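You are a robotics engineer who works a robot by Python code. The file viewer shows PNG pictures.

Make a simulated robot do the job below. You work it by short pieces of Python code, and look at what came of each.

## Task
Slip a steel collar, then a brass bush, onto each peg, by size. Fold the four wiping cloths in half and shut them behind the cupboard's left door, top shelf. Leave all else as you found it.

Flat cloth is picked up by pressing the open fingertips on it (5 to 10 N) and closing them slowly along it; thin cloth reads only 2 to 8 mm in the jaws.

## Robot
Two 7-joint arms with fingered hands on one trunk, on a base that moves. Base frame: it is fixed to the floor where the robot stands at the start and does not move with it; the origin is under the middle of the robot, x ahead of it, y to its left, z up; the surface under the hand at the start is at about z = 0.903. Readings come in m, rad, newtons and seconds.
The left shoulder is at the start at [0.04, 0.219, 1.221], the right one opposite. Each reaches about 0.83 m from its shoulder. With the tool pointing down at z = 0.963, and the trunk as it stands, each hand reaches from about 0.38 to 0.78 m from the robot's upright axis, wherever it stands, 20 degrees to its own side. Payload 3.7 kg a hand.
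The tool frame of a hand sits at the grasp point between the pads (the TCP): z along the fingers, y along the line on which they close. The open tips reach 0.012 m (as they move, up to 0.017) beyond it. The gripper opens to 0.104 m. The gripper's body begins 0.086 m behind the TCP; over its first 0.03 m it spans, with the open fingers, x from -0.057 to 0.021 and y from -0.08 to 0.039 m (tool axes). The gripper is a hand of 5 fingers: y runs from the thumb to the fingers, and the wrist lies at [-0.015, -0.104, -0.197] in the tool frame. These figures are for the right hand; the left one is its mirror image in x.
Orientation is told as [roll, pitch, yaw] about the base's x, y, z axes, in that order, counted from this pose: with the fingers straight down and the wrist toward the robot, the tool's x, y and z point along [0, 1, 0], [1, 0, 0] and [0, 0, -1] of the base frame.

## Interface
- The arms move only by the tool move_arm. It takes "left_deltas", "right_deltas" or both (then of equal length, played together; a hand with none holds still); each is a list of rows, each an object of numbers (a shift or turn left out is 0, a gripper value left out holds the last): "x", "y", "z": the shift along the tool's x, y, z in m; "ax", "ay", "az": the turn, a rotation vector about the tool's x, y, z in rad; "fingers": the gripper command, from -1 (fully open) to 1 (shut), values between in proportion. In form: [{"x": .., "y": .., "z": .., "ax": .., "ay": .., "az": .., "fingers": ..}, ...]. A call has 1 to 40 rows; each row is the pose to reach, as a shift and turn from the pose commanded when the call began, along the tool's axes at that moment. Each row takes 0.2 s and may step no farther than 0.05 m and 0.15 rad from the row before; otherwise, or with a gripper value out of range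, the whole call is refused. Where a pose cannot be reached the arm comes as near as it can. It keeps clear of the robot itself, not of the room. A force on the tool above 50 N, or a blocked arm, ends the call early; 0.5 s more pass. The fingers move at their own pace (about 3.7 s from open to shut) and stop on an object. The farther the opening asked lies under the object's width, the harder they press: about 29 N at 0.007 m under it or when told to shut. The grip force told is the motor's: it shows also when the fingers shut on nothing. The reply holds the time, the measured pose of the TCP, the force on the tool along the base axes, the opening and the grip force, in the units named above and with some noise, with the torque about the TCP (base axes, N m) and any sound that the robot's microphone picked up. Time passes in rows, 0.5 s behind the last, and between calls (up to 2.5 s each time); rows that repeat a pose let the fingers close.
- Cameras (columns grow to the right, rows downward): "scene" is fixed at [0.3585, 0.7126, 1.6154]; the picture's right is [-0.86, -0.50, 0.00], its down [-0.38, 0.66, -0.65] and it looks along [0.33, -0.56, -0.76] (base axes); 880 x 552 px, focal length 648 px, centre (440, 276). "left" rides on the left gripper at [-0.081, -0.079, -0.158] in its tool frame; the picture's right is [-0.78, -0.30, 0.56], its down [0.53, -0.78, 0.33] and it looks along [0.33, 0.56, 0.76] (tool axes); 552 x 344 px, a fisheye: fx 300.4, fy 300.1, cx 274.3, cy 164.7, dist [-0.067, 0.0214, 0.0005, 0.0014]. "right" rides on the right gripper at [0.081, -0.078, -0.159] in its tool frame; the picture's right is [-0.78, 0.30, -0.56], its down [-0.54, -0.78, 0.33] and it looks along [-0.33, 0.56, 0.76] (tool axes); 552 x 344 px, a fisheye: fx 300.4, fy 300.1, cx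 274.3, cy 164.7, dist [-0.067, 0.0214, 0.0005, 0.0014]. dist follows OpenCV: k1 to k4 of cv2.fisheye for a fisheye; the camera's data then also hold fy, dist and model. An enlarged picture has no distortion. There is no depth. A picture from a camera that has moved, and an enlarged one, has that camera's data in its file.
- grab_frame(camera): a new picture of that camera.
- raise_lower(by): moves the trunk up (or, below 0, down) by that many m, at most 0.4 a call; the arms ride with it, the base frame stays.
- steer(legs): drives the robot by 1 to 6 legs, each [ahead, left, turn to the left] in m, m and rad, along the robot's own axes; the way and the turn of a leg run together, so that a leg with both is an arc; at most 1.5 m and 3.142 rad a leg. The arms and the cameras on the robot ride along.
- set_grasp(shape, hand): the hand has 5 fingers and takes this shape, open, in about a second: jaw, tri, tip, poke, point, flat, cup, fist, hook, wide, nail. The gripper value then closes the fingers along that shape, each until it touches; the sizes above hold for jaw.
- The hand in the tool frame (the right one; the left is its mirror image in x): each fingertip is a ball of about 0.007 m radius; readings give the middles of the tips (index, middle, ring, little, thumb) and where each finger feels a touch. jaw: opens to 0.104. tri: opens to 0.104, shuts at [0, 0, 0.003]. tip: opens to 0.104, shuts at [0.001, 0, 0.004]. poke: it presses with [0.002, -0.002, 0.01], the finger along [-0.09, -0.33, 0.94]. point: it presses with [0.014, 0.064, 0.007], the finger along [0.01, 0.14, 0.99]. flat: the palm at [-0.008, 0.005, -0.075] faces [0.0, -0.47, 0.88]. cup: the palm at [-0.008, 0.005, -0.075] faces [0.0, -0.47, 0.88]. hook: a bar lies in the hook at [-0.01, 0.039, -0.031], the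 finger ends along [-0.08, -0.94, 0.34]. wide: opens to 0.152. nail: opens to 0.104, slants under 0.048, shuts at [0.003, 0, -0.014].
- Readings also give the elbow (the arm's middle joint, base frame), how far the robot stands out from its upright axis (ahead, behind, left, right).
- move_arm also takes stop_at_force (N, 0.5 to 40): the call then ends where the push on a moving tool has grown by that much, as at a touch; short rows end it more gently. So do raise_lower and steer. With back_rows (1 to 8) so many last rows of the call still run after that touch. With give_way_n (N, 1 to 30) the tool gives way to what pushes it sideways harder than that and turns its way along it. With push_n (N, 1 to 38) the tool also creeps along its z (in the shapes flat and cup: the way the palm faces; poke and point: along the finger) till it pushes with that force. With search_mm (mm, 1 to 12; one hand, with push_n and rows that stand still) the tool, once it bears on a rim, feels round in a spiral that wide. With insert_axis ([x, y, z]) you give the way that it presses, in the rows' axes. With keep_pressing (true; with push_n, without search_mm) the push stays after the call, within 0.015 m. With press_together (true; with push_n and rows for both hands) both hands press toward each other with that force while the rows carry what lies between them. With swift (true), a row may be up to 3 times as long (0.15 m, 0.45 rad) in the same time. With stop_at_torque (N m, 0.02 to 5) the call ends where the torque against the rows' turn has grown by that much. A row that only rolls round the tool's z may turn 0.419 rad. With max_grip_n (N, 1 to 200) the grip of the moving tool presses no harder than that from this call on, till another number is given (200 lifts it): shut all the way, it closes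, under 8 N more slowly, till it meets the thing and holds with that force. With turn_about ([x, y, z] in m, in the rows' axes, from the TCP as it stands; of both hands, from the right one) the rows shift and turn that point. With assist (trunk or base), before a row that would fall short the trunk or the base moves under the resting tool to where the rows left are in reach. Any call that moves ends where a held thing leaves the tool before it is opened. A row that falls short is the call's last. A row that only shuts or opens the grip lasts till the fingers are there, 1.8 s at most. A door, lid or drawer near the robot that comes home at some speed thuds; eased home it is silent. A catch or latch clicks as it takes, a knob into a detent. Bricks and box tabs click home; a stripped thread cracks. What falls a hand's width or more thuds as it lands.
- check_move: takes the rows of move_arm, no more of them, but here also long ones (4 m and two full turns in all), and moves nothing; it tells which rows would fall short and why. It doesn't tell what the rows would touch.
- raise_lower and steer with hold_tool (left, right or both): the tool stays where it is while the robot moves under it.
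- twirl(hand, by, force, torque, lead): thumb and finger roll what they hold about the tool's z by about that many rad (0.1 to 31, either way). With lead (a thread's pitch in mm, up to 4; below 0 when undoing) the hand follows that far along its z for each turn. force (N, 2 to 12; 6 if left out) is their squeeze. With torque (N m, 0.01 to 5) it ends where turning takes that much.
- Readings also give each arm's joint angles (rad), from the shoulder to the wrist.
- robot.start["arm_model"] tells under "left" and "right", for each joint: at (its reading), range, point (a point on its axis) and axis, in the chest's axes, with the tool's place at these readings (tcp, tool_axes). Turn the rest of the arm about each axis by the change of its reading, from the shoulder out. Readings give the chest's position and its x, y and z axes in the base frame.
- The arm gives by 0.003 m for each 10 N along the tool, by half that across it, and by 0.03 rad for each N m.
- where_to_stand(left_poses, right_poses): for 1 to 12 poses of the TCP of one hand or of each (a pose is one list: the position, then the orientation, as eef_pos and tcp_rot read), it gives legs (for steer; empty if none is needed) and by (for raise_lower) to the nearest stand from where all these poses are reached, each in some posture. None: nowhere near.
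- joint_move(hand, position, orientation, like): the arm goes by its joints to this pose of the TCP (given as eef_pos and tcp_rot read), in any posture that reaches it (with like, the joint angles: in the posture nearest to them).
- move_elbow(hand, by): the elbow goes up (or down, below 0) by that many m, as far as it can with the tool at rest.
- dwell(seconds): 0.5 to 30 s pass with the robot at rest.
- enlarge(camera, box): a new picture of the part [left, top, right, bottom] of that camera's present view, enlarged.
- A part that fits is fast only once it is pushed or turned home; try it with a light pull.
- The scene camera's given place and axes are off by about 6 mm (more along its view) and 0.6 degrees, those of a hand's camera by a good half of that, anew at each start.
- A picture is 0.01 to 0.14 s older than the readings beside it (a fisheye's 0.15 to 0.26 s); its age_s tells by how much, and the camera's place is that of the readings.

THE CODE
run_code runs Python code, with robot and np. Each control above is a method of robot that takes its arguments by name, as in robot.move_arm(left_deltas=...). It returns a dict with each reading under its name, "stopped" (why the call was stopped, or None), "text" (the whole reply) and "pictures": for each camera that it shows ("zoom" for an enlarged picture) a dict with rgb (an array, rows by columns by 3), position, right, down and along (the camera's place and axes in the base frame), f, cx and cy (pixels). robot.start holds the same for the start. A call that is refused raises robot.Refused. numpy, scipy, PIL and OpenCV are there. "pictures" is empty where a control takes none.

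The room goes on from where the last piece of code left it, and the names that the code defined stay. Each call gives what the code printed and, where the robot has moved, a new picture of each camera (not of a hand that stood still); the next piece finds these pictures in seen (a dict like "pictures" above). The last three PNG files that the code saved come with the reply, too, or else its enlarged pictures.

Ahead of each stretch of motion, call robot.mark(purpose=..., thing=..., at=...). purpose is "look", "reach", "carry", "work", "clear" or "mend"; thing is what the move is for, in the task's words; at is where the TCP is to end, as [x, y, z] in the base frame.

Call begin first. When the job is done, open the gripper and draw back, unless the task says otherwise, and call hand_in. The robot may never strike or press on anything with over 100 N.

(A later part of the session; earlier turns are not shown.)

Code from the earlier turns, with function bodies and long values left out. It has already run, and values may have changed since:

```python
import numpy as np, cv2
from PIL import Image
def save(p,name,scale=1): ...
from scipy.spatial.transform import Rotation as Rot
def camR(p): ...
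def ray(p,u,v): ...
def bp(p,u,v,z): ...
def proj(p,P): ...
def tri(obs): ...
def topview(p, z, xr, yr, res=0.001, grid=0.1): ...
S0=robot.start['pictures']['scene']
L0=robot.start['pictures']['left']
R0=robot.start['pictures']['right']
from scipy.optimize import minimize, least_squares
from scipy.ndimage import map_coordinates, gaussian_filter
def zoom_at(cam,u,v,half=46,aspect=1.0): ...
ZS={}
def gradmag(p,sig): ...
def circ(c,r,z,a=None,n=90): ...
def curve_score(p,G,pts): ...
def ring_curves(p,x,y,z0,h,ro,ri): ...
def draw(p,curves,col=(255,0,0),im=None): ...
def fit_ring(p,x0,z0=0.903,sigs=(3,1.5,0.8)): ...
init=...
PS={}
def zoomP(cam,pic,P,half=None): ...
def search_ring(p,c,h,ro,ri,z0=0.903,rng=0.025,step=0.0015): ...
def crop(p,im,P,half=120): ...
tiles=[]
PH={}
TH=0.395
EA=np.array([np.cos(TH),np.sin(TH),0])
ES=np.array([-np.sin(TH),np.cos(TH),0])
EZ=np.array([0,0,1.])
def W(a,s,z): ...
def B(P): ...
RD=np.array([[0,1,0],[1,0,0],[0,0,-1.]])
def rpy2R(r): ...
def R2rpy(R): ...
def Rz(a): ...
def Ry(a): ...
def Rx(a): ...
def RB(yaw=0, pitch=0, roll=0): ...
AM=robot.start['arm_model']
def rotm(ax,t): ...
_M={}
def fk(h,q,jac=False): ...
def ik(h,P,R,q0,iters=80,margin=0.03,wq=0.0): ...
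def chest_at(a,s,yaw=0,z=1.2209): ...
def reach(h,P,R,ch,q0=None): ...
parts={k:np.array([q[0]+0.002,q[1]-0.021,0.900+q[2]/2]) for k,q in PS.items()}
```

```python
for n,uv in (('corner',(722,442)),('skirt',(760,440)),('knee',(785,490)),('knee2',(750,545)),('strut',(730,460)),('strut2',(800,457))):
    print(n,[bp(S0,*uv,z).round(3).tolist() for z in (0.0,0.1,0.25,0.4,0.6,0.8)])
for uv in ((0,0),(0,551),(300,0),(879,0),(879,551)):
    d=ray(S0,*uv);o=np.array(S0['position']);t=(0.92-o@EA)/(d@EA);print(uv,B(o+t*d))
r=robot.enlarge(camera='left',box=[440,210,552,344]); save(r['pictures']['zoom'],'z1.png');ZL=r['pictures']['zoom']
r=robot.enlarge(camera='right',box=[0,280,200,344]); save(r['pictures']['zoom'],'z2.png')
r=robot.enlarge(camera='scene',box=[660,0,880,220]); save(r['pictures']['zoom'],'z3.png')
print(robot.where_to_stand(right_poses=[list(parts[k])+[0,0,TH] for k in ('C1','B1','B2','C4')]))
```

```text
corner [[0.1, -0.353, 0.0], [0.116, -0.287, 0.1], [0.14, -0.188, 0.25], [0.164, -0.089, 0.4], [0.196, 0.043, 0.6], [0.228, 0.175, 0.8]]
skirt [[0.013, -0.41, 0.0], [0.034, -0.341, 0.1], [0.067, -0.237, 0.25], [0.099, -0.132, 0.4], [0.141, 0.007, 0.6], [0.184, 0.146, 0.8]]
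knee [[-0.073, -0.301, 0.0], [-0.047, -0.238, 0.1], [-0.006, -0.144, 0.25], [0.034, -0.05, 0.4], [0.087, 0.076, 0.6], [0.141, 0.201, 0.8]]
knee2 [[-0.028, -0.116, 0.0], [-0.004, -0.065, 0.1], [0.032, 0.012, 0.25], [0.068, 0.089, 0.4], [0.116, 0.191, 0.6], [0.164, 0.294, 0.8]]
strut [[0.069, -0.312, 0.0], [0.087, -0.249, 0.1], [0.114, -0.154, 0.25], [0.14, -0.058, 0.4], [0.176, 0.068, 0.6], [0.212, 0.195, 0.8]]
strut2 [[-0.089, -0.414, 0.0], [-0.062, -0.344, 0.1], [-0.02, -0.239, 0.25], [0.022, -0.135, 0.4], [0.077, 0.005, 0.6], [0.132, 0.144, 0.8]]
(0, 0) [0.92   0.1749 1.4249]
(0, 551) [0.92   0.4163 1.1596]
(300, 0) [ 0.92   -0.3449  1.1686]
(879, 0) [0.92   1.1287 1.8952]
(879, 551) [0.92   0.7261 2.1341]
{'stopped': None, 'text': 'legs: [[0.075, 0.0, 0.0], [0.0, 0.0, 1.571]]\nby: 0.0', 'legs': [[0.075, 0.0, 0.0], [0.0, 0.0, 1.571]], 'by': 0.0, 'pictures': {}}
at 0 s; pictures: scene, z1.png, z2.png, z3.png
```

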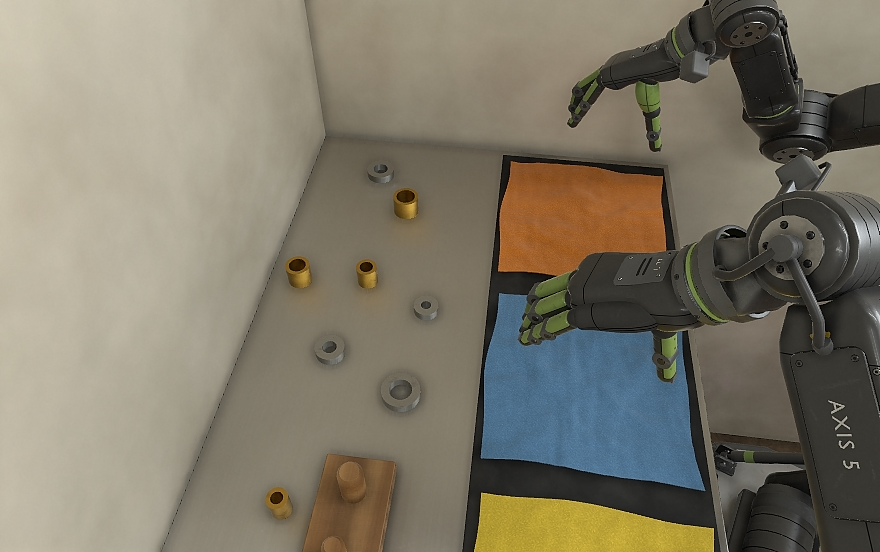

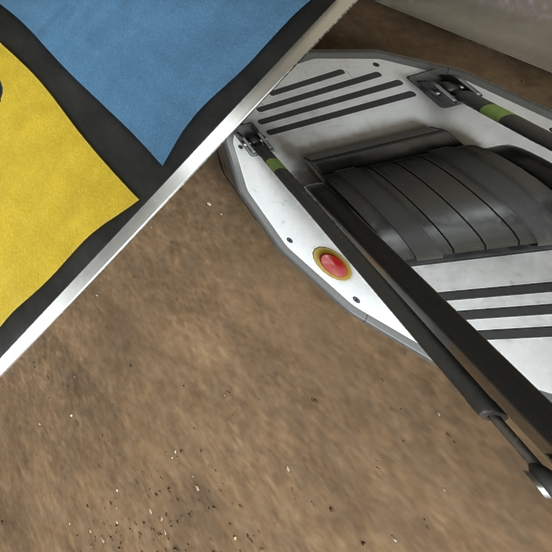

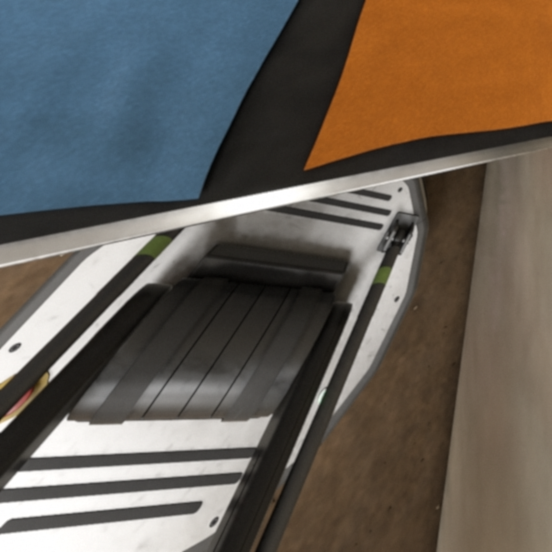

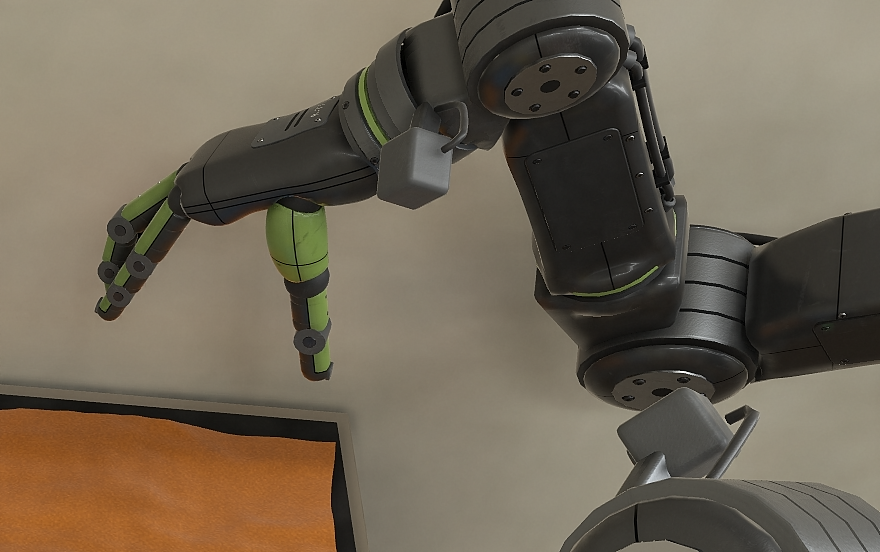

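```python
from scipy.spatial.transform import Slerp
st=dict(robot.start); PIC=dict(robot.start['pictures'])
def upd(r,show=True,hands=('left','right')):
    global st
    st.update({k:v for k,v in r.items() if k!='pictures'}); PIC.update(r.get('pictures',{}))
    if show:
        print('t',st['clock'],'stopped:',r['stopped'],'| base',np.r_[B([*st['robot x, y, heading'][:2],0])[:2],st['robot x, y, heading'][2]-TH],'chest z',st['chest position'][2])
        for h in hands:
            print(' ',h,'B',B(st[h+'_eef_pos']),'rpy',Rot.from_matrix(Rz(-TH)@rpy2R(st[h+'_tcp_rot'])@RD.T).as_euler('xyz').round(3),'F',st[h+'_force'],'w',st[h+'_grip_width'],'gf',st[h+'_gripper_force'],'elb',B(st[h+'_elbow']).round(3))
        known=('clock','left_','right_','trunk travel','robot x','stands out','chest ')
        for l in r['text'].split('\n'):
            if not l.startswith(known) or 'touch' in l: print('  >',l)
    return r
def pose(h): return np.array(st[h+'_eef_pos'],float),rpy2R(st[h+'_tcp_rot'])
def fing(w): return float(np.clip(1-2*w/0.104,-1,1))
def smooth_path(Ps,Rs,blend=0.04,v=0.04,w=0.12,nmin=2,acc=0.016,n=None):
    # dense polyline with rounded corners, then a trapezoid of speed
    Ps=[np.asarray(p,float) for p in Ps]; m=len(Ps)
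    L=[max(np.linalg.norm(Ps[i+1]-Ps[i]),Rot.from_matrix(Rs[i+1]@Rs[i].T).magnitude()*v/w,1e-6) for i in range(m-1)]
    c=np.r_[0,np.cumsum(L)]; N=600; u=np.linspace(0,c[-1],N)
    P=np.stack([np.interp(u,c,[p[k] for p in Ps]) for k in range(3)],1)
    for i in range(1,m-1):
        b=min(blend,L[i-1]/2,L[i]/2); A=Ps[i]+(Ps[i-1]-Ps[i])*b/L[i-1]; C=Ps[i]+(Ps[i+1]-Ps[i])*b/L[i]
        k=np.abs(u-c[i])<b; t=((u[k]-c[i])/b+1)[:,None]/2
        P[k]=(1-t)**2*A+2*t*(1-t)*Ps[i]+t**2*C
    T=c[-1]; vp=min(v,np.sqrt(T*acc)); dur=T/vp+vp/acc
    if n is None: n=max(nmin,int(np.ceil(dur)))
    tt=np.arange(1,n+1)/n*dur; ta=vp/acc
    ss=np.where(tt<ta,0.5*acc*tt**2,np.where(tt>dur-ta,T-0.5*acc*(dur-tt)**2,0.5*acc*ta**2+vp*(tt-ta))); ss=np.clip(ss,0,T)
    Pout=np.stack([np.interp(ss,u,P[:,k]) for k in range(3)],1)
    Rout=Slerp(c,Rot.from_matrix(np.array(Rs)))(ss).as_matrix()
    return Pout,Rout,ss,c
def to_rows(h,Pout,Rout,F=None):
    P0,R0=pose(h);rows=[]
    for i,(p,r) in enumerate(zip(Pout,Rout)):
        d=R0.T@(p-P0);a=Rot.from_matrix(R0.T@r).as_rotvec()
        row=dict(x=float(d[0]),y=float(d[1]),z=float(d[2]),ax=float(a[0]),ay=float(a[1]),az=float(a[2]))
        if F is not None and F[i] is not None: row['fingers']=float(F[i])
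        rows.append(row)
    return rows
def plan(h,wps,width=None,wfrom=0.0,**kw):
    P0,R0=pose(h);Ps=[P0];Rs=[R0]
    for p,r in wps: Ps.append(p if p is not None else Ps[-1]);Rs.append(r if r is not None else Rs[-1])
    Po,Ro,ss,c=smooth_path(Ps,Rs,**kw)
    F=None if width is None else [fing(width) if s>=wfrom-1e-9 else None for s in ss]
    return to_rows(h,Po,Ro,F)
def run(h,rows,show=True,**kw): return upd(robot.move_arm(**{h+'_deltas':rows},**kw),show,(h,))
def chk(h,rows):
    t=robot.check_move(**{h+'_deltas':rows})['text'];print(len(rows),'rows:',t);return t
def leg_to(a,s,yaw=0.0,frm=None):
    x,y,hd=st['robot x, y, heading'] if frm is None else frm
    d=Rz(-hd)@(W(a,s,0)-np.array([x,y,0]));t=(TH+yaw-hd+np.pi)%(2*np.pi)-np.pi
    V=np.eye(2) if abs(t)<1e-6 else np.array([[np.sin(t),np.cos(t)-1],[1-np.cos(t),np.sin(t)]])/t
    q=np.linalg.solve(V,d[:2]);return [float(q[0]),float(q[1]),float(t)]
def mark(purpose,thing,at): robot.mark(purpose=purpose,thing=thing,at=[float(x) for x in at])
leg=leg_to(0.12,0.10);print(leg)
mark('reach','steel collar',parts['C4'])
r=upd(robot.steer(legs=[leg]));print(r['text'])
```

```text
[0.10062015912998566, 0.12231723716765844, 0.395]
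t 6.0 stopped: stopped in leg 1: the robot was blocked (the scanner: something stands in the base's way); the commanded pose is now the measured one | base [ 0.0891  0.0649 -0.11  ] chest z 1.2209
  left B [0.5278 0.3556 1.1279] rpy [-0.007  0.002 -0.104] F [0.4, 0.2, -0.2] w 0.1037 gf 0.0 elb [0.266 0.573 1.171]
  right B [ 0.6003 -0.0516  1.0596] rpy [-0.009  0.01  -0.107] F [0.1, 0.2, -0.1] w 0.1037 gf 0.1 elb [ 0.364 -0.203  1.041]
  > stops so far: 1
  > stopped in leg 1: the robot was blocked (the scanner: something stands in the base's way); the commanded pose is now the measured one
clock: 6.0
left_eef_pos: [0.3503, 0.5313, 1.1279]
left_tcp_rot: [-0.007, 0.002, 0.291]
left_force: [0.4, 0.2, -0.2]
left_torque: [-0.02, 0.04, -0.02]
left_grip_width: 0.1037
left_gripper_force: 0.0
left_shape: jaw
left_fingertips: [[-0.0064, 0.0588, 0.0035], [0.0106, 0.0594, 0.0045], [0.0283, 0.0599, 0.0002], [0.0431, 0.057, -0.0194], [-0.0009, -0.0597, 0.0015]]
left_joint angles: [0.787, 1.295, -0.257, 2.231, 1.288, -1.653, 0.712]
left_elbow: [0.0251, 0.6318, 1.171]
right_eef_pos: [0.5739, 0.1834, 1.0596]
right_tcp_rot: [-0.009, 0.01, 0.288]
right_force: [0.1, 0.2, -0.1]
right_torque: [-0.03, 0.0, -0.01]
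right_grip_width: 0.1037
right_gripper_force: 0.1
right_shape: jaw
right_fingertips: [[0.0053, 0.0581, 0.0032], [-0.0119, 0.0592, 0.0035], [-0.0282, 0.0597, 0.0001], [-0.0435, 0.0571, -0.0193], [0.0005, -0.0588, 0.0023]]
right_joint angles: [0.913, 0.093, -0.571, 1.84, 0.244, -2.016, 0.637]
right_elbow: [0.4138, -0.0469, 1.0409]
trunk travel left (down, up): [-0.458, 0.013]
robot x, y, heading: [0.0573, 0.0942, 0.285]
stands out: [0.6, 0.3, 0.6, 0.3]
chest position: [0.0602, 0.0999, 1.2209]
chest axes: [[0.9599, 0.2805, -0.0021], [-0.2805, 0.9599, -0.0017], [0.0016, 0.0022, 1.0]]
stops so far: 1
stopped in leg 1: the robot was blocked (the scanner: something stands in the base's way); the commanded pose is now the measured one
at 6 s; pictures: scene, right, left
```

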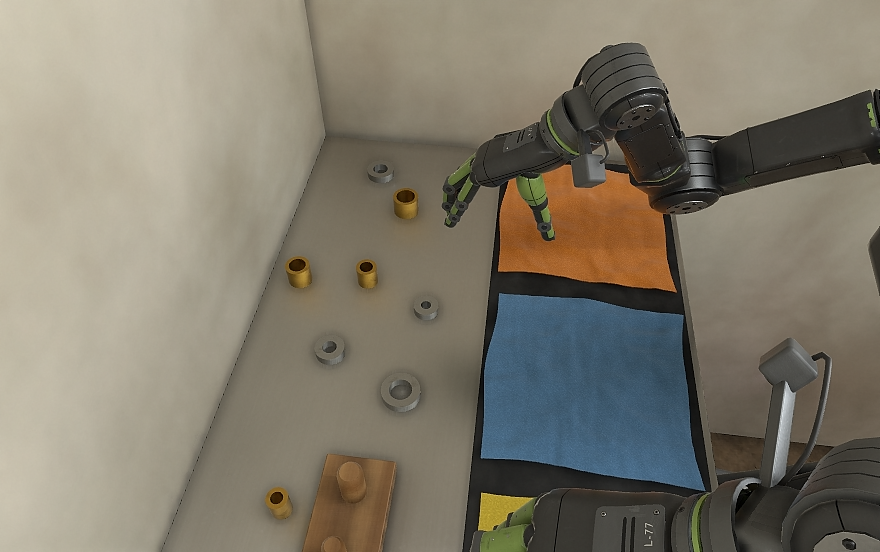

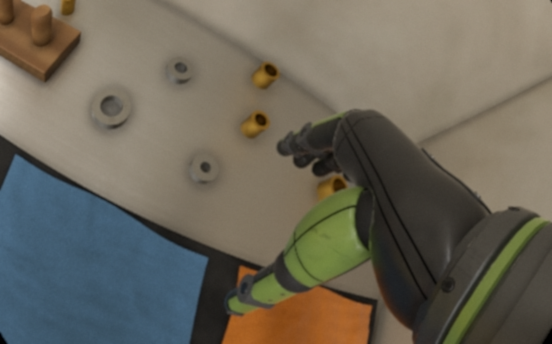

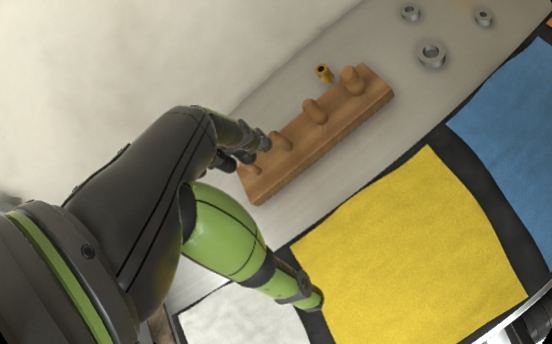

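```python
X,e=tri([(S0,727,458),(ZL,445,90)]);print('mount',X,e)
zb=X[2]
for uv in ((300,50),(385,50),(470,72),(551,105),(222,150),(228,190),(280,255),(365,318),(430,360),(247,135)):
    print(uv,bp(ZL,*uv,zb-0.03),np.hypot(*bp(ZL,*uv,zb-0.03)[:2]))
L1=PIC['left'];R1=PIC['right'];S1=PIC['scene']
r=robot.enlarge(camera='left',box=[220,50,410,215]); ZP=r['pictures']['zoom'];save(ZP,'z1.png',1.5)
r=robot.enlarge(camera='left',box=[120,230,340,344]); ZW=r['pictures']['zoom'];save(ZW,'z2.png')
r=robot.enlarge(camera='left',box=[0,130,130,260]); ZX=r['pictures']['zoom'];save(ZX,'z3.png')
```

```text
mount [ 0.1122 -0.2082  0.1648] [0.006383607851556981, 0.006383607851557028]
(300, 50) [ 0.2609 -0.0788  0.1348] 0.2725078206942121
(385, 50) [ 0.2084 -0.2039  0.1348] 0.29153641721619256
(470, 72) [ 0.1306 -0.2747  0.1348] 0.30418135433559534
(551, 105) [ 0.0534 -0.3139  0.1348] 0.31839808347951876
(222, 150) [0.1111 0.2184 0.1348] 0.2449911376930238
(228, 190) [0.0339 0.262  0.1348] 0.2642195407862637
(280, 255) [-0.0894  0.2465  0.1348] 0.2622230797002869
(365, 318) [-0.1904  0.1798  0.1348] 0.261881661556973
(430, 360) [-0.2456  0.1321  0.1348] 0.27888620835964023
(247, 135) [0.127  0.147  0.1348] 0.1942604226077047
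at 6 s; pictures: z1.png, z2.png, z3.png
```

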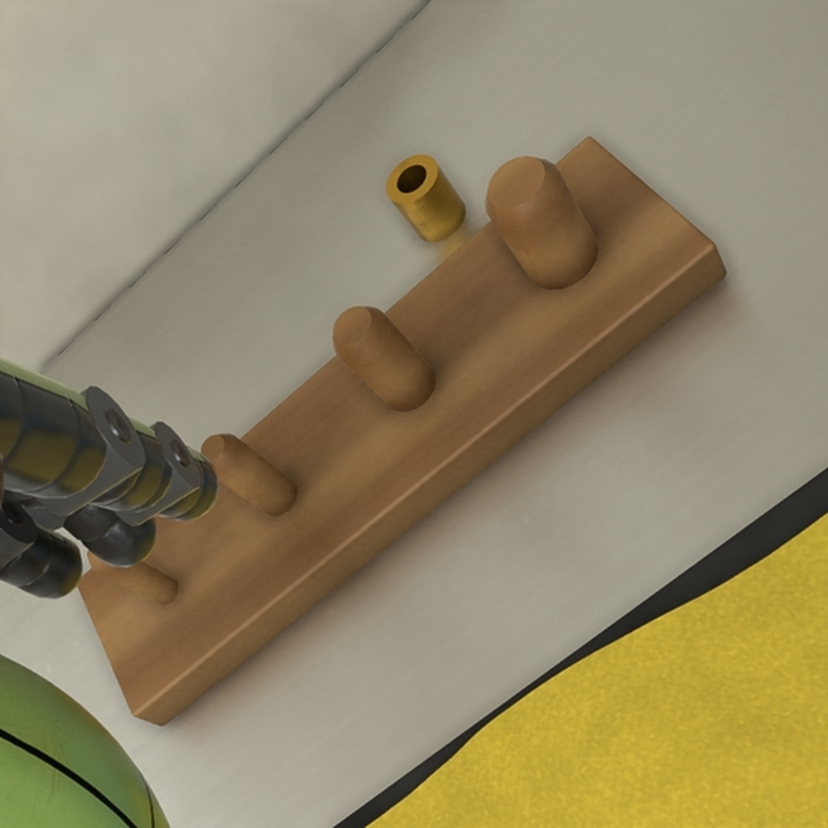

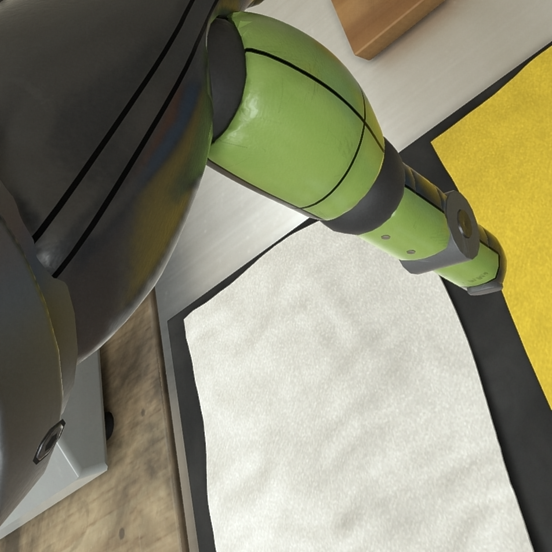

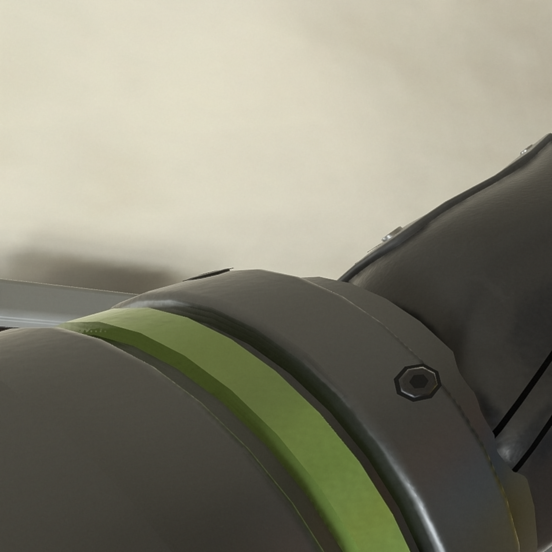

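```python
def zp(u,v): return u/1.5,v/1.5
for n,uv in (('c_top_rb',(590,137)),('c_top_rf',(714,243)),('c_top_lf',(132,714)),('c_top_lb',(80,578))): print(n,B(bp(ZP,*zp(*uv),0.92)))
for n,uv in (('c_bot_rf',(727,274)),('c_bot_lf',(162,725))): print(n,B(bp(ZP,*zp(*uv),0.90)))
tops=[(519,180),(353,326),(215,448)]
for uv in tops: print([B(bp(ZP,*zp(*uv),z)) for z in (0.96,0.965,0.97)])
for uv in ((558,250),(405,382),(273,492),(162,588)): print(B(bp(ZP,*zp(*uv),0.92)))
tiles=[];ZPeg=[]
for uv in ((538,215),(380,354),(245,470),(140,575)):
    P=bp(ZP,*zp(*uv),0.94);p=zoomP('left',L1,P);ZPeg.append(p);tiles.append(crop(p,p['rgb'],P,180))
for uv in ((538,215),(380,354)):
    P=bp(ZP,*zp(*uv),0.94);p=zoomP('right',R1,P);ZPeg.append(p);tiles.append(crop(p,p['rgb'],P,180))
Image.fromarray(np.vstack([np.hstack(tiles[i:i+3]) for i in (0,3)])).save('z1.png')
```

```text
c_top_rb [0.771  0.1955 0.92  ]
c_top_rf [0.6946 0.1945 0.92  ]
c_top_lf [0.692  0.4805 0.92  ]
c_top_lb [0.7689 0.4784 0.92  ]
c_bot_rf [0.694  0.1946 0.9   ]
c_bot_lf [0.6913 0.4798 0.9   ]
[array([0.7416, 0.2313, 0.96  ]), array([0.737 , 0.2321, 0.965 ]), array([0.7325, 0.2329, 0.97  ])]
[array([0.7404, 0.3091, 0.96  ]), array([0.7359, 0.3087, 0.965 ]), array([0.7313, 0.3083, 0.97  ])]
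[array([0.7391, 0.3799, 0.96  ]), array([0.7346, 0.3784, 0.965 ]), array([0.73 , 0.377, 0.97 ])]
[0.7375 0.233  0.92  ]
[0.7356 0.3089 0.92  ]
[0.7354 0.3791 0.92  ]
[0.7338 0.4435 0.92  ]
Traceback (most recent call last):
  File "code12", line 13, in <module>
    Image.fromarray(np.vstack([np.hstack(tiles[i:i+3]) for i in (0,3)])).save('z1.png')
                               ~~~~~~~~~^^^^^^^^^^^^^^
ValueError: all the input array dimensions except for the concatenation axis must match exactly, but along dimension 0, the array at index 0 has size 0 and the array at index 1 has size 360
at 6 s; pictures: 038_zoom.png, 039_zoom.png, 040_zoom.png
```

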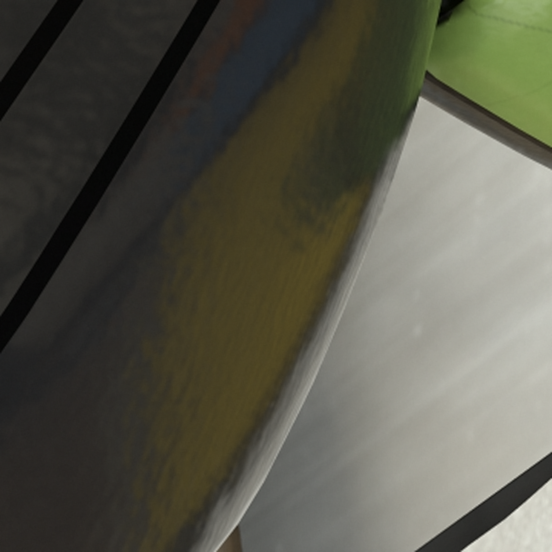

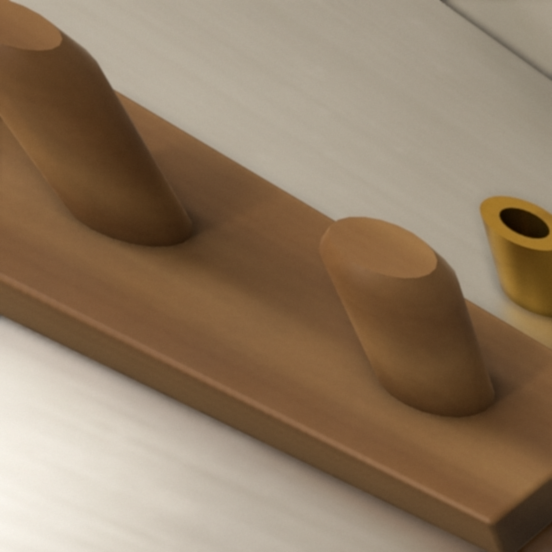

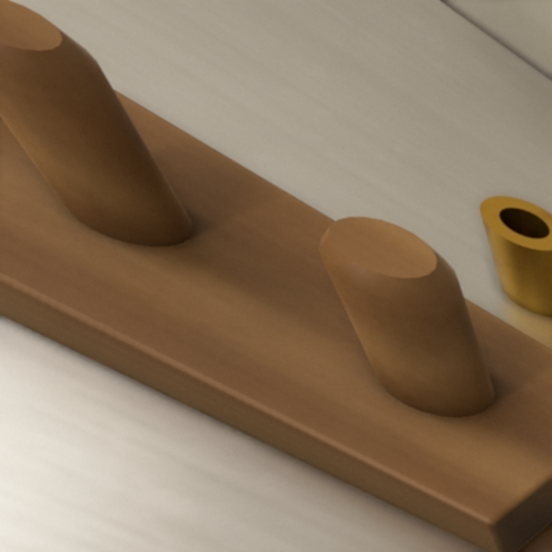

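```python
def grab(cam):
    p=robot.grab_frame(camera=cam)['pictures'][cam];PIC[cam]=p;return p
L1=grab('left');R1=grab('right')
tiles=[];ZPeg=[]
for uv in ((538,215),(380,354),(245,470),(140,575)):
    P=bp(ZP,*zp(*uv),0.94);p=zoomP('left',L1,P);ZPeg.append(p);tiles.append(crop(p,p['rgb'],P,180))
for uv in ((538,215),(380,354)):
    P=bp(ZP,*zp(*uv),0.94);p=zoomP('right',R1,P);ZPeg.append(p);tiles.append(crop(p,p['rgb'],P,180))
Image.fromarray(np.vstack([np.hstack(tiles[i:i+3]) for i in (0,3)])).save('z1.png')
```

```text
at 6 s; pictures: z1.png
```

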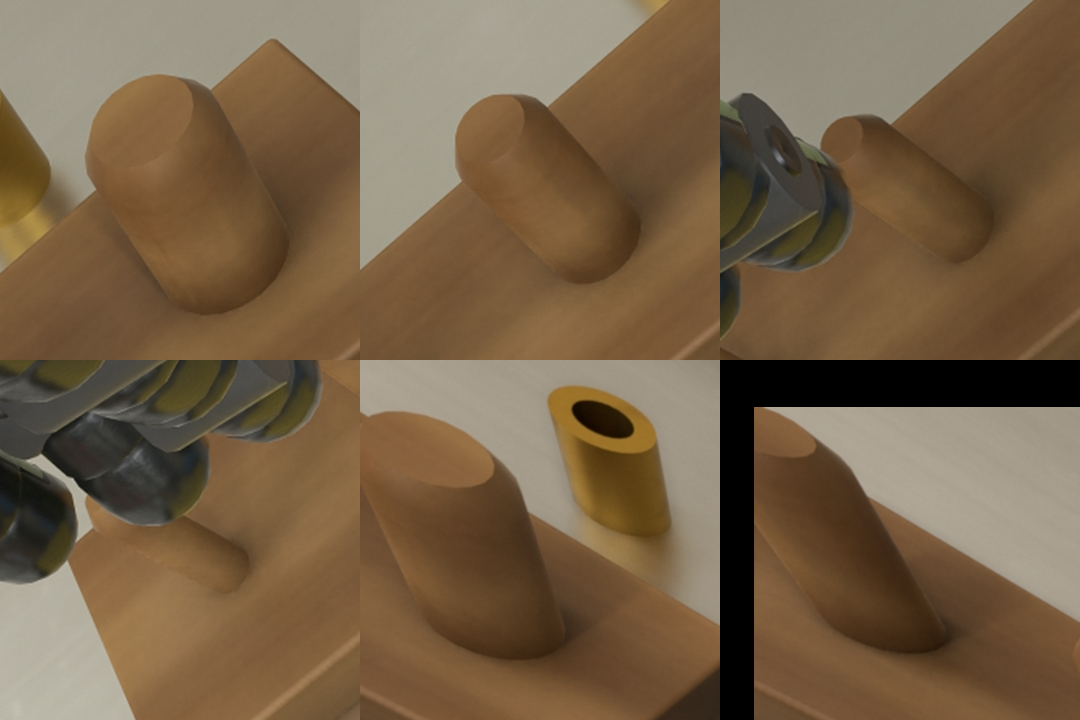

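```python
def peg_curves(p,x,y,zb,h,r,rt,c=0.006):
    o=np.array(p['position']); a0=np.arctan2(o[1]-y,o[0]-x); D=np.hypot(o[0]-x,o[1]-y); da=np.arccos(min(r/D,0.99))
    out=[circ((x,y),rt,zb+h),circ((x,y),r,zb,a0+np.linspace(-1.4,1.4,45))]
    for sg in (1,-1):
        a=a0+sg*da; zz=np.linspace(zb+0.002,zb+h-c-0.001,30)
        out.append(np.stack([np.full(30,x+r*np.cos(a)),np.full(30,y+r*np.sin(a)),zz],1))
    return out
def fit_peg(p,x0,zb=0.92,sigs=(3,1.5,1.0),wts=(1,0.7,0.7,0.7)):
    x=np.array(x0,float)
    for sg in sigs:
        G=gradmag(p,sg)
        f=lambda q:-sum(w*curve_score(p,G,c) for w,c in zip(wts,peg_curves(p,q[0],q[1],zb,q[2],q[3],q[4])))
        x=minimize(f,x,method='Nelder-Mead',options=dict(initial_simplex=np.vstack([x,x+np.eye(5)*0.0004*sg]),xatol=1e-5,fatol=1e-5,maxiter=1500)).x
    return x
tiles=[];PG={}
for i,(a,s,r) in enumerate(((0.737,0.2325,0.0138),(0.7357,0.309,0.0113),(0.735,0.379,0.0088),(0.7338,0.4435,0.0063))):
    P=W(a,s,0);p=ZPeg[i];q=fit_peg(p,[P[0],P[1],0.045,r,r-0.003],sigs=(2,1.2));PG[i+1]=q
    print(i+1,B([q[0],q[1],0])[:2],'h %.1f D %.1f Dtop %.1f'%(q[2]*1e3,q[3]*2e3,q[4]*2e3))
    tiles.append(crop(p,draw(p,peg_curves(p,q[0],q[1],0.92,*q[2:])),[q[0],q[1],0.94],180))
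p=ZS['P1'];P=bp(p,440-170+161,276-170+108,0.968);q=fit_peg(p,[P[0],P[1],0.045,0.014,0.011],zb=0.923);print('scene',q[:2],B([q[0],q[1],0])[:2],'h %.1f D %.1f Dtop %.1f'%(q[2]*1e3,q[3]*2e3,q[4]*2e3));PGS=q
tiles.append(crop(p,draw(p,peg_curves(p,q[0],q[1],0.923,*q[2:])),[q[0],q[1],0.94],180))
p=ZPeg[4];q=fit_peg(p,[PG[1][0]-0.004,PG[1][1]-0.002,0.045,0.0138,0.0108],sigs=(5,3,1.5));print('right',B([q[0],q[1],0])[:2],'h %.1f D %.1f Dtop %.1f'%(q[2]*1e3,q[3]*2e3,q[4]*2e3))
tiles.append(crop(p,draw(p,peg_curves(p,q[0],q[1],0.92,*q[2:])),[q[0],q[1],0.94],180))
Image.fromarray(np.vstack([np.hstack(tiles[i:i+3]) for i in (0,3)])).save('z1.png')
for cam,pic,ks in (('left',L1,['B4','C2','C3','C4']),('right',R1,['B2','B3','C2','C3','C4'])):
    for k in ks:
        q=PS[k];p=zoomP(cam,pic,parts[k])
        c=search_ring(p,parts[k],*q[2:],z0=0.9,rng=0.012); f=fit_ring(p,[*c,*q[2:]],z0=0.9,sigs=(1.5,0.8)); PH[cam+'1',k]=f
        print(cam,k,int(p['f']),B([*f[:2],0])[:2],f[:2]-q[:2],'h %.1f OD %.1f ID %.1f'%(f[2]*1e3,f[3]*2e3,f[4]*2e3), 'scale %.3f'%(f[3]/q[3]))
```

```text
1 [0.7383 0.2331] h 44.2 D 27.9 Dtop 21.1
2 [0.7414 0.3092] h 40.1 D 23.2 Dtop 16.3
3 [0.7375 0.3799] h 43.3 D 18.0 Dtop 11.1
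4 [0.7331 0.4434] h 46.0 D 12.6 Dtop 8.4
scene [0.5851 0.5128] [0.7374 0.2482] h 39.5 D 28.2 Dtop 21.2
right [0.7306 0.2346] h 43.3 D 39.8 Dtop 35.1
left B4 2059 [0.8102 0.2559] [ 0.0038 -0.0189] h 29.6 OD 23.7 ID 13.7 scale 0.992
left C2 975 [ 0.6952 -0.0375] [ 0.007  -0.0173] h 12.1 OD 33.7 ID 13.7 scale 0.997
left C3 1625 [0.808  0.0479] [ 0.0053 -0.0173] h 11.9 OD 38.7 ID 18.7 scale 0.997
left C4 1560 [0.706  0.0972] [ 0.006  -0.0181] h 11.9 OD 48.4 ID 28.5 scale 0.994
right B2 2059 [ 0.8691 -0.0644] [-0.0077 -0.017 ] h 29.6 OD 33.1 ID 23.1 scale 0.978
right B3 2059 [ 0.7747 -0.0745] [-0.005  -0.0168] h 29.7 OD 28.3 ID 18.3 scale 0.984
right C2 2059 [ 0.6857 -0.0335] [-0.0033 -0.0173] h 12.0 OD 33.4 ID 13.6 scale 0.988
right C3 2059 [0.7972 0.051 ] [-0.0059 -0.0186] h 11.9 OD 38.1 ID 18.4 scale 0.981
right C4 1783 [0.6968 0.1003] [-0.0037 -0.0188] h 12.0 OD 48.0 ID 28.2 scale 0.985
at 6 s; pictures: z1.png
```

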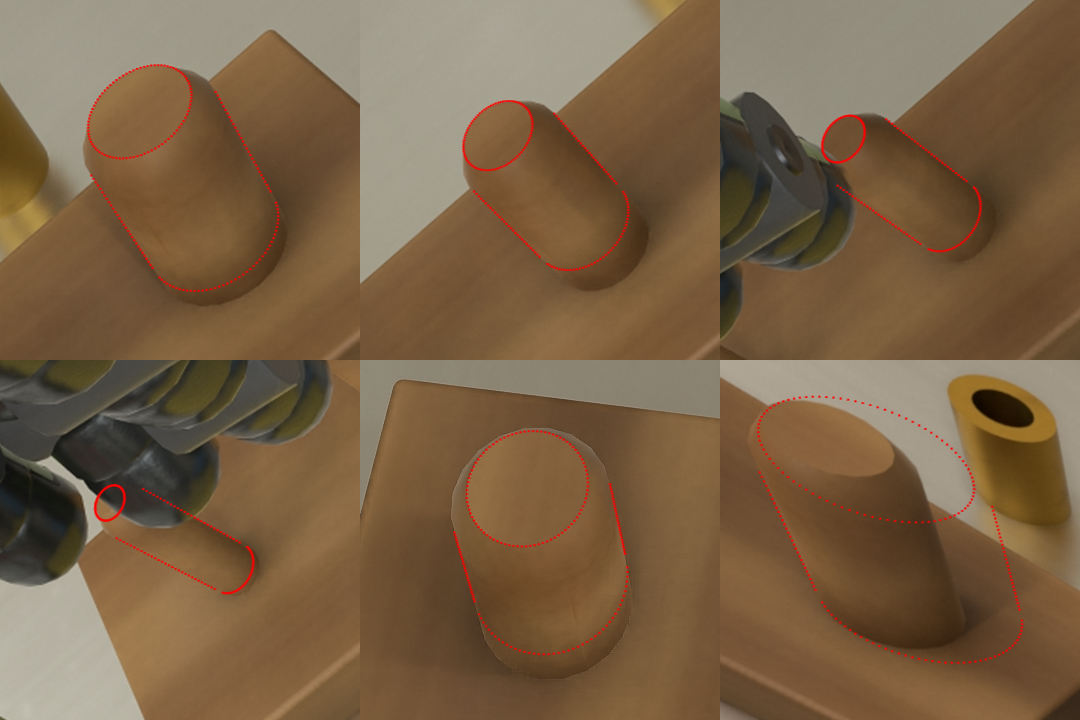

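```python
for i,(a,s,r) in enumerate(((0.733,0.2335,0.014),(0.732,0.309,0.0115),(0.731,0.378,0.009),(0.730,0.442,0.0065))):
    P=W(a,s,0);p=ZPeg[i];q=fit_peg(p,[P[0],P[1],0.05,r,r-0.0035],sigs=(1.5,1.0));PG[i+1]=q
    print(i+1,B([q[0],q[1],0])[:2],'h %.1f D %.1f Dtop %.1f'%(q[2]*1e3,q[3]*2e3,q[4]*2e3))
mark('reach','steel collar',parts['C2'])
r=upd(robot.set_grasp(shape='tri',hand='right'),hands=('right',));print(st['right_fingertips'])
for hd,s0 in ((0.5,0.17),(0.6,0.17),(0.7,0.17),(0.8,0.19)):
    ch=chest_at(0.08,s0,hd);print(hd,s0,B(ch[0]+ch[1]@_M['right'][1][1]))
    for k,P in list(parts.items())+[('P1',W(.731,.233,.93)),('P4',W(.73,.443,.93))]:
        o=[]
        for yaw in (-0.6,-0.3,0,0.3,0.6,0.9,1.2,1.5):
            q,e,pts=reach('right',P,RB(yaw),ch);o.append('%.2f'%q[3] if e<1e-3 else ' -- ')
        print('  ',k,' '.join(o))
```

```text
1 [0.7334 0.234 ] h 49.6 D 27.5 Dtop 20.7
2 [0.7326 0.3085] h 49.6 D 22.5 Dtop 15.8
3 [0.7318 0.3781] h 49.6 D 17.7 Dtop 11.0
4 [0.731  0.4424] h 49.8 D 12.6 Dtop 6.0
t 6.9 stopped: None | base [ 0.0891  0.0649 -0.11  ] chest z 1.2209
  right B [ 0.6002 -0.0515  1.0596] rpy [-0.009  0.01  -0.107] F [0.0, 0.2, -0.1] w 0.1022 gf 0.1 elb [ 0.364 -0.203  1.041]
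  > stops so far: 1
[[0.0081, 0.0571, 0.0025], [-0.0086, 0.059, 0.0037], [-0.0247, -0.0078, -0.0511], [-0.0356, -0.009, -0.0562], [0.0005, -0.0588, 0.0023]]
0.5 0.17 [ 0.2189 -0.0062  1.2212]
   C1 0.89 0.83 0.66  --   --   --   --   -- 
   B1 1.45 1.43 1.35 1.22 1.02 0.75  --   -- 
   B2 0.84 0.91 0.88 0.74 0.41  --   --   -- 
   B3 1.47 1.51 1.48 1.40 1.26 1.07 0.82 0.40
   C2 1.87 1.91 1.90 1.85 1.75 1.62 1.46 1.29
   C3 1.28 1.36 1.38 1.34 1.23 1.07 0.82 0.39
   C4 1.71 1.79 1.82 1.81 1.75 1.64 1.50 1.34
   B4 0.64 0.88 1.01 1.04 0.99 0.85 0.57  -- 
   P1 1.27 1.41 1.50 1.53 1.49 1.41 1.27 1.07
   P4  --   --  0.48 0.70 0.75 0.68 0.42  -- 
0.6 0.17 [0.2358 0.0086 1.2212]
   C1 0.95 0.89 0.72 0.28  --   --   --   -- 
   B1 1.50 1.48 1.39 1.25 1.06 0.80 0.36  -- 
   B2 0.98 1.03 0.99 0.87 0.62  --   --   -- 
   B3 1.55 1.58 1.55 1.46 1.33 1.15 0.92 0.60
   C2 1.94 1.98 1.96 1.90 1.80 1.67 1.52 1.36
   C3 1.39 1.46 1.48 1.43 1.33 1.17 0.95 0.65
   C4 1.80 1.87 1.91 1.89 1.82 1.72 1.58 1.43
   B4 0.87 1.06 1.16 1.19 1.14 1.02 0.81 0.39
   P1 1.40 1.53 1.60 1.63 1.60 1.51 1.38 1.21
   P4  --  0.46 0.77 0.92 0.95 0.90 0.74 0.36
0.7 0.17 [0.2511 0.0249 1.2212]
   C1 0.99 0.92 0.75 0.34  --   --   --   -- 
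   B1 1.53 1.50 1.41 1.27 1.08 0.83 0.43  -- 
   B2 1.08 1.12 1.08 0.96 0.74 0.13  --   -- 
   B3 1.61 1.63 1.60 1.51 1.38 1.20 0.98 0.71
   C2 2.00 2.03 2.01 1.94 1.84 1.71 1.56 1.41
   C3 1.48 1.55 1.55 1.51 1.40 1.25 1.05 0.79
   C4 1.88 1.95 1.98 1.96 1.89 1.78 1.65 1.50
   B4 1.04 1.20 1.29 1.31 1.26 1.15 0.97 0.69
   P1 1.51 1.63 1.70 1.72 1.69 1.61 1.48 1.32
   P4 0.27 0.76 0.97 1.09 1.12 1.07 0.94 0.71
0.8 0.19 [0.2647 0.0627 1.2212]
   C1 0.91 0.81 0.58  --   --   --   --   -- 
   B1 1.50 1.45 1.35 1.19 0.98 0.68  --   -- 
   B2 1.14 1.16 1.11 0.98 0.75 0.13  --   -- 
   B3 1.65 1.65 1.60 1.51 1.36 1.18 0.96 0.68
   C2 2.04 2.05 2.01 1.94 1.83 1.69 1.55 1.40
   C3 1.57 1.62 1.61 1.56 1.45 1.29 1.10 0.85
   C4 1.97 2.03 2.04 2.01 1.94 1.83 1.69 1.55
   B4 1.24 1.37 1.44 1.45 1.40 1.29 1.12 0.89
   P1 1.67 1.77 1.83 1.84 1.80 1.71 1.58 1.43
   P4 0.84 1.08 1.23 1.31 1.33 1.29 1.18 1.00
at 7 s; pictures: scene
```

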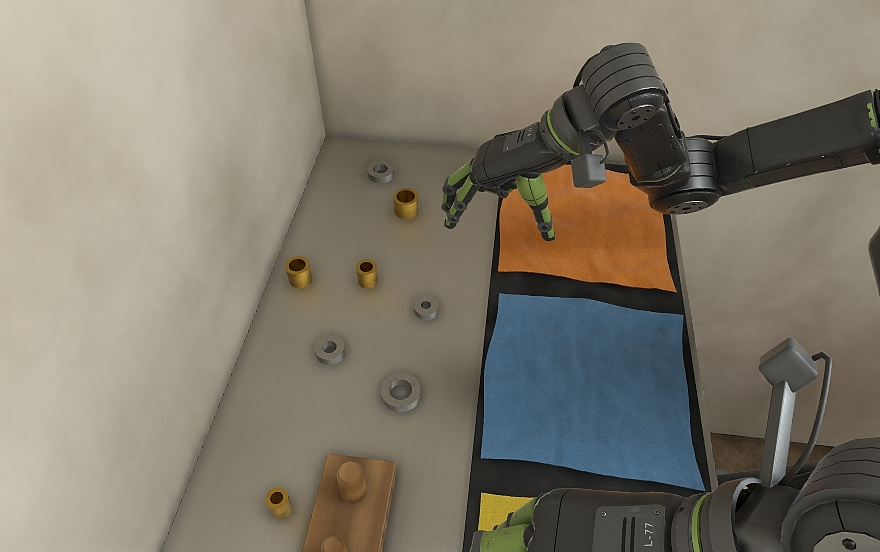

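```python
DIM={'C1':(.012,.02185,.01185),'C2':(.012,.01685,.00685),'C3':(.012,.01935,.00935),'C4':(.012,.02435,.01435),'B1':(.03,.01935,.01435),'B2':(.03,.01685,.01185),'B3':(.03,.01435,.00935),'B4':(.03,.01185,.00685)}
def locate_ring(cam,k,P0,rng=0.012,pic=None,show=None,axis=None):
    # P0: guess of the centre of the underside; size is known, so all three coordinates are fitted
    h,ro,ri=DIM[k]; pic=grab(cam) if pic is None else pic
    P0=np.asarray(P0,float); d=np.linalg.norm(P0-pic['position'])
    half=46 if cam=='scene' else int(max(29,300*(ro+0.025)/d))
    p=zoomP(cam,pic,P0+[0,0,h/2],half)
    x=np.r_[search_ring(p,P0,h,ro,ri,z0=P0[2],rng=rng,step=0.001),P0[2]] if rng else P0.copy()
    u=(P0-p['position'])/d; e1=np.cross(u,EZ);e1/=np.linalg.norm(e1);e2=np.cross(u,e1)
    for sg in (3,1.5,0.9):
        G=gradmag(p,sg)
        f=lambda q:-sum(w*curve_score(p,G,c) for w,c in zip((1,1,0.5),ring_curves(p,q[0],q[1],q[2],h,ro,ri)))
        o=minimize(f,x,method='Nelder-Mead',options=dict(initial_simplex=np.vstack([x,x+e1*0.0003*sg,x+e2*0.0003*sg,x+u*0.002*sg]),xatol=1e-5,fatol=1e-5));x=o.x
    im=draw(p,ring_curves(p,*x,h,ro,ri))
    if show: Image.fromarray(im).save(show)
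    return x,p,im
def tool(h,P): p,R=pose(h); return (np.asarray(P)-p)@R
C=W(0.688,-0.034,0.897)
mark('reach','steel collar',C+[0,0,0.012])
rows=plan('right',[(C+[0,0,0.055],RB(0))],width=0.056);chk('right',rows)
rows+= [rows[-1]]*2
r=run('right',rows);print(st['right_fingertips'])
x,p,im=locate_ring('right','C2',C,show='z1.png');print(B(x),tool('right',x))
```

```text
6 rows: every row is in reach
right fingertips at the last pose, as now bent (base frame): [[0.698, 0.262, 0.95], [0.705, 0.247, 0.949], [0.65, 0.206, 1.004], [0.653, 0.196, 1.009], [0.593, 0.21, 0.951]]
t 9.3 stopped: None | base [ 0.0891  0.0649 -0.11  ] chest z 1.2204
  right B [ 0.6874 -0.0352  0.9533] rpy [0.003 0.    0.003] F [0.1, 0.2, 0.1] w 0.0558 gf 0.2 elb [ 0.367 -0.228  1.053]
  > right joints allow a turn about the tool's z of: [1.571, -1.571]
  > stops so far: 1
[[0.008, 0.0342, 0.0047], [-0.0092, 0.0346, 0.0044], [-0.0247, -0.0076, -0.0549], [-0.0369, -0.0072, -0.0606], [0.0, -0.0365, 0.0027]]
[ 0.6881 -0.0354  0.8981] [-0.0003  0.0007  0.0552]
at 9 s; pictures: scene, right, z1.png
```

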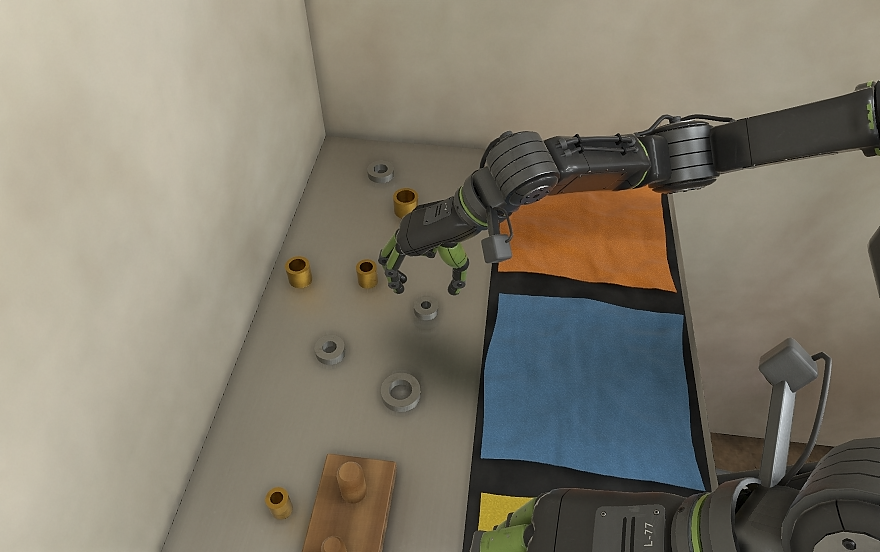

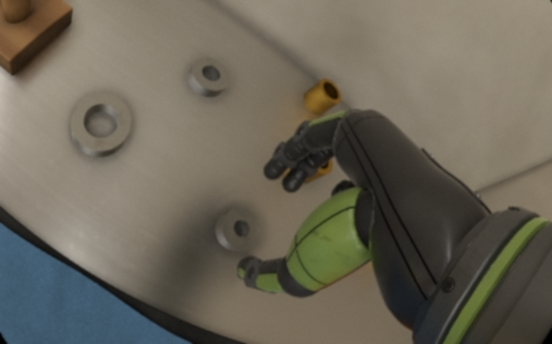

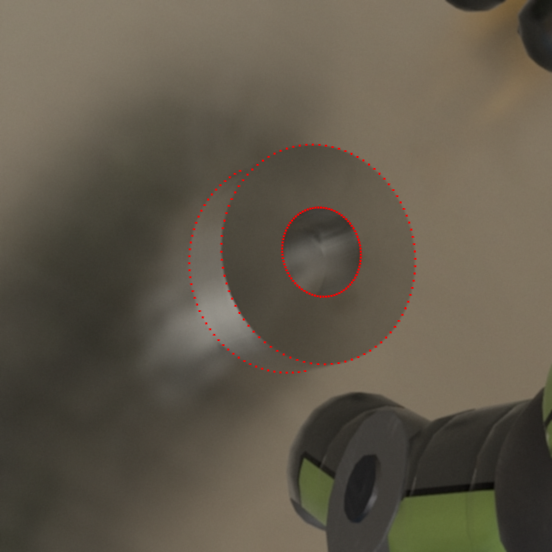

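```python
def tips(h): p,R=pose(h); return np.array(st[h+'_fingertips'])@R.T+p
def ballc(p,c,r=0.007):
    u=c-p['position'];u/=np.linalg.norm(u);e1=np.cross(u,EZ);e1/=np.linalg.norm(e1);e2=np.cross(u,e1);a=np.linspace(0,2*np.pi,60)
    return c+r*(np.cos(a)[:,None]*e1+np.sin(a)[:,None]*e2)
T=tips('right');pic=grab('right');tl=[]
for P in ((T[0]+T[1])/2,T[4]):
    p=zoomP('right',pic,P,46);tl.append(draw(p,[ballc(p,t) for t in T[[0,1,4]]]))
Image.fromarray(np.hstack(tl)).save('z1.png')
p=zoom_at('scene',425,265,60);ZH=p
Image.fromarray(draw(p,[ballc(p,t+[0,0.019,0.003]) for t in T])).save('z2.png')
```

```text
at 9 s; pictures: z1.png, z2.png
```

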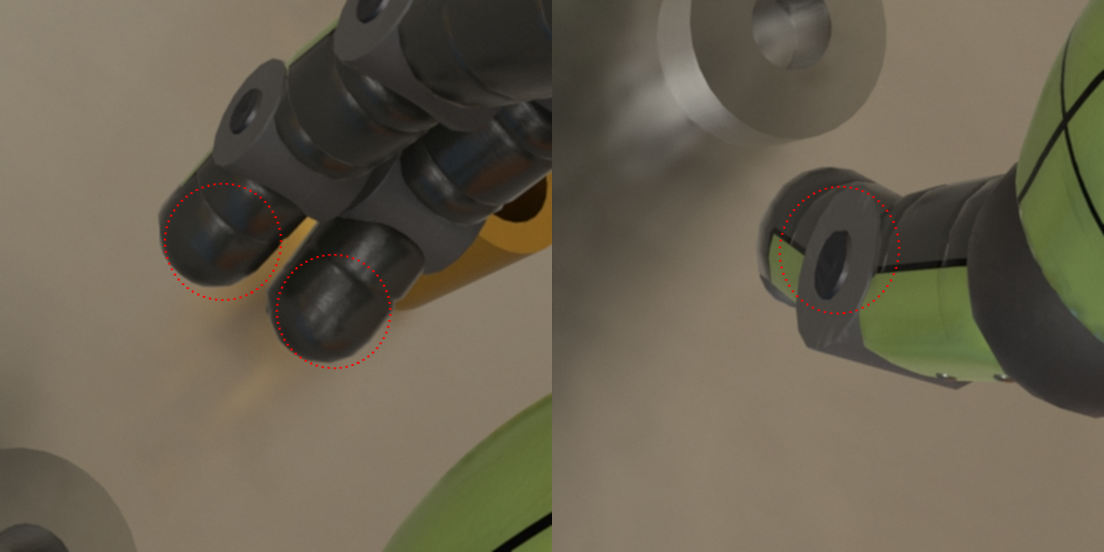

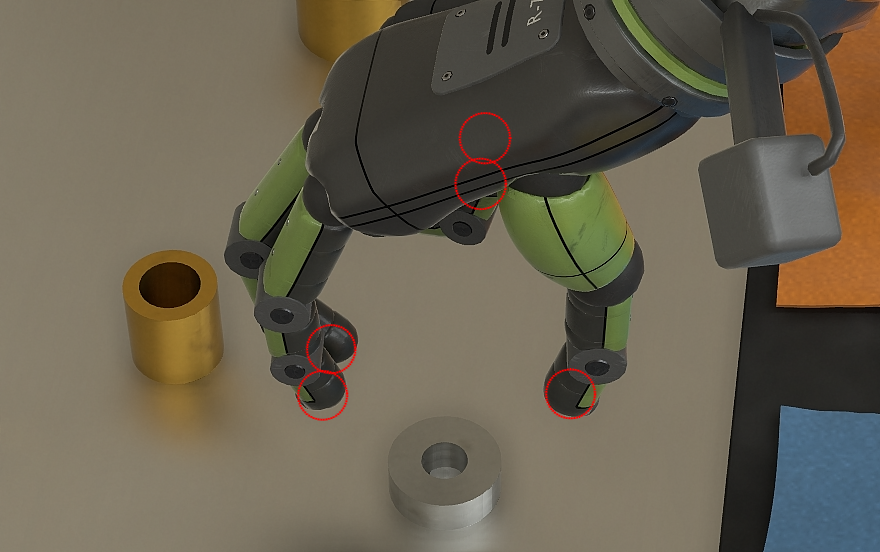

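```python
def line(h,P,R=None,step=0.01,F=None):
    P0,R0=pose(h);R=R0 if R is None else R
    n=max(1,int(np.ceil(max(np.linalg.norm(P-P0)/step,Rot.from_matrix(R@R0.T).magnitude()/0.1))));t=np.arange(1,n+1)/n
    return to_rows(h,P0+t[:,None]*(P-P0),Slerp([0,1],Rot.from_matrix([R0,R]))(t).as_matrix(),None if F is None else [F]*n)
C=x.copy()
tgt=C+[0,0,0.009]
rows=line('right',tgt,RB(0),0.005,fing(0.05))
r=run('right',rows,stop_at_force=3);print(st['right_fingertips'])
```

```text
t 12.1 stopped: stopped in row 10 (right hand): the force on the tool changed by as much as was asked; the commanded pose now lies on the row's line, as far along as the tool got | base [ 0.0891  0.0649 -0.11  ] chest z 1.2204
  right B [ 0.6882 -0.0349  0.9099] rpy [-0.005  0.002  0.003] F [-0.3, 0.1, 1.1] w 0.0499 gf 0.0 elb [ 0.356 -0.224  1.036]
  > right_touch: [-, -, -, -, [0.0028, -0.0375, 0.0121]]
  > right joints allow a turn about the tool's z of: [1.396, -1.571]
  > stops so far: 1
  > stopped in row 10 (right hand): the force on the tool changed by as much as was asked; the commanded pose now lies on the row's line, as far along as the tool got
[[0.0081, 0.0323, 0.0038], [-0.009, 0.0324, 0.0044], [-0.0247, -0.0076, -0.0549], [-0.036, -0.0081, -0.0625], [-0.0001, -0.0326, 0.0032]]
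at 12 s; pictures: scene, right
```

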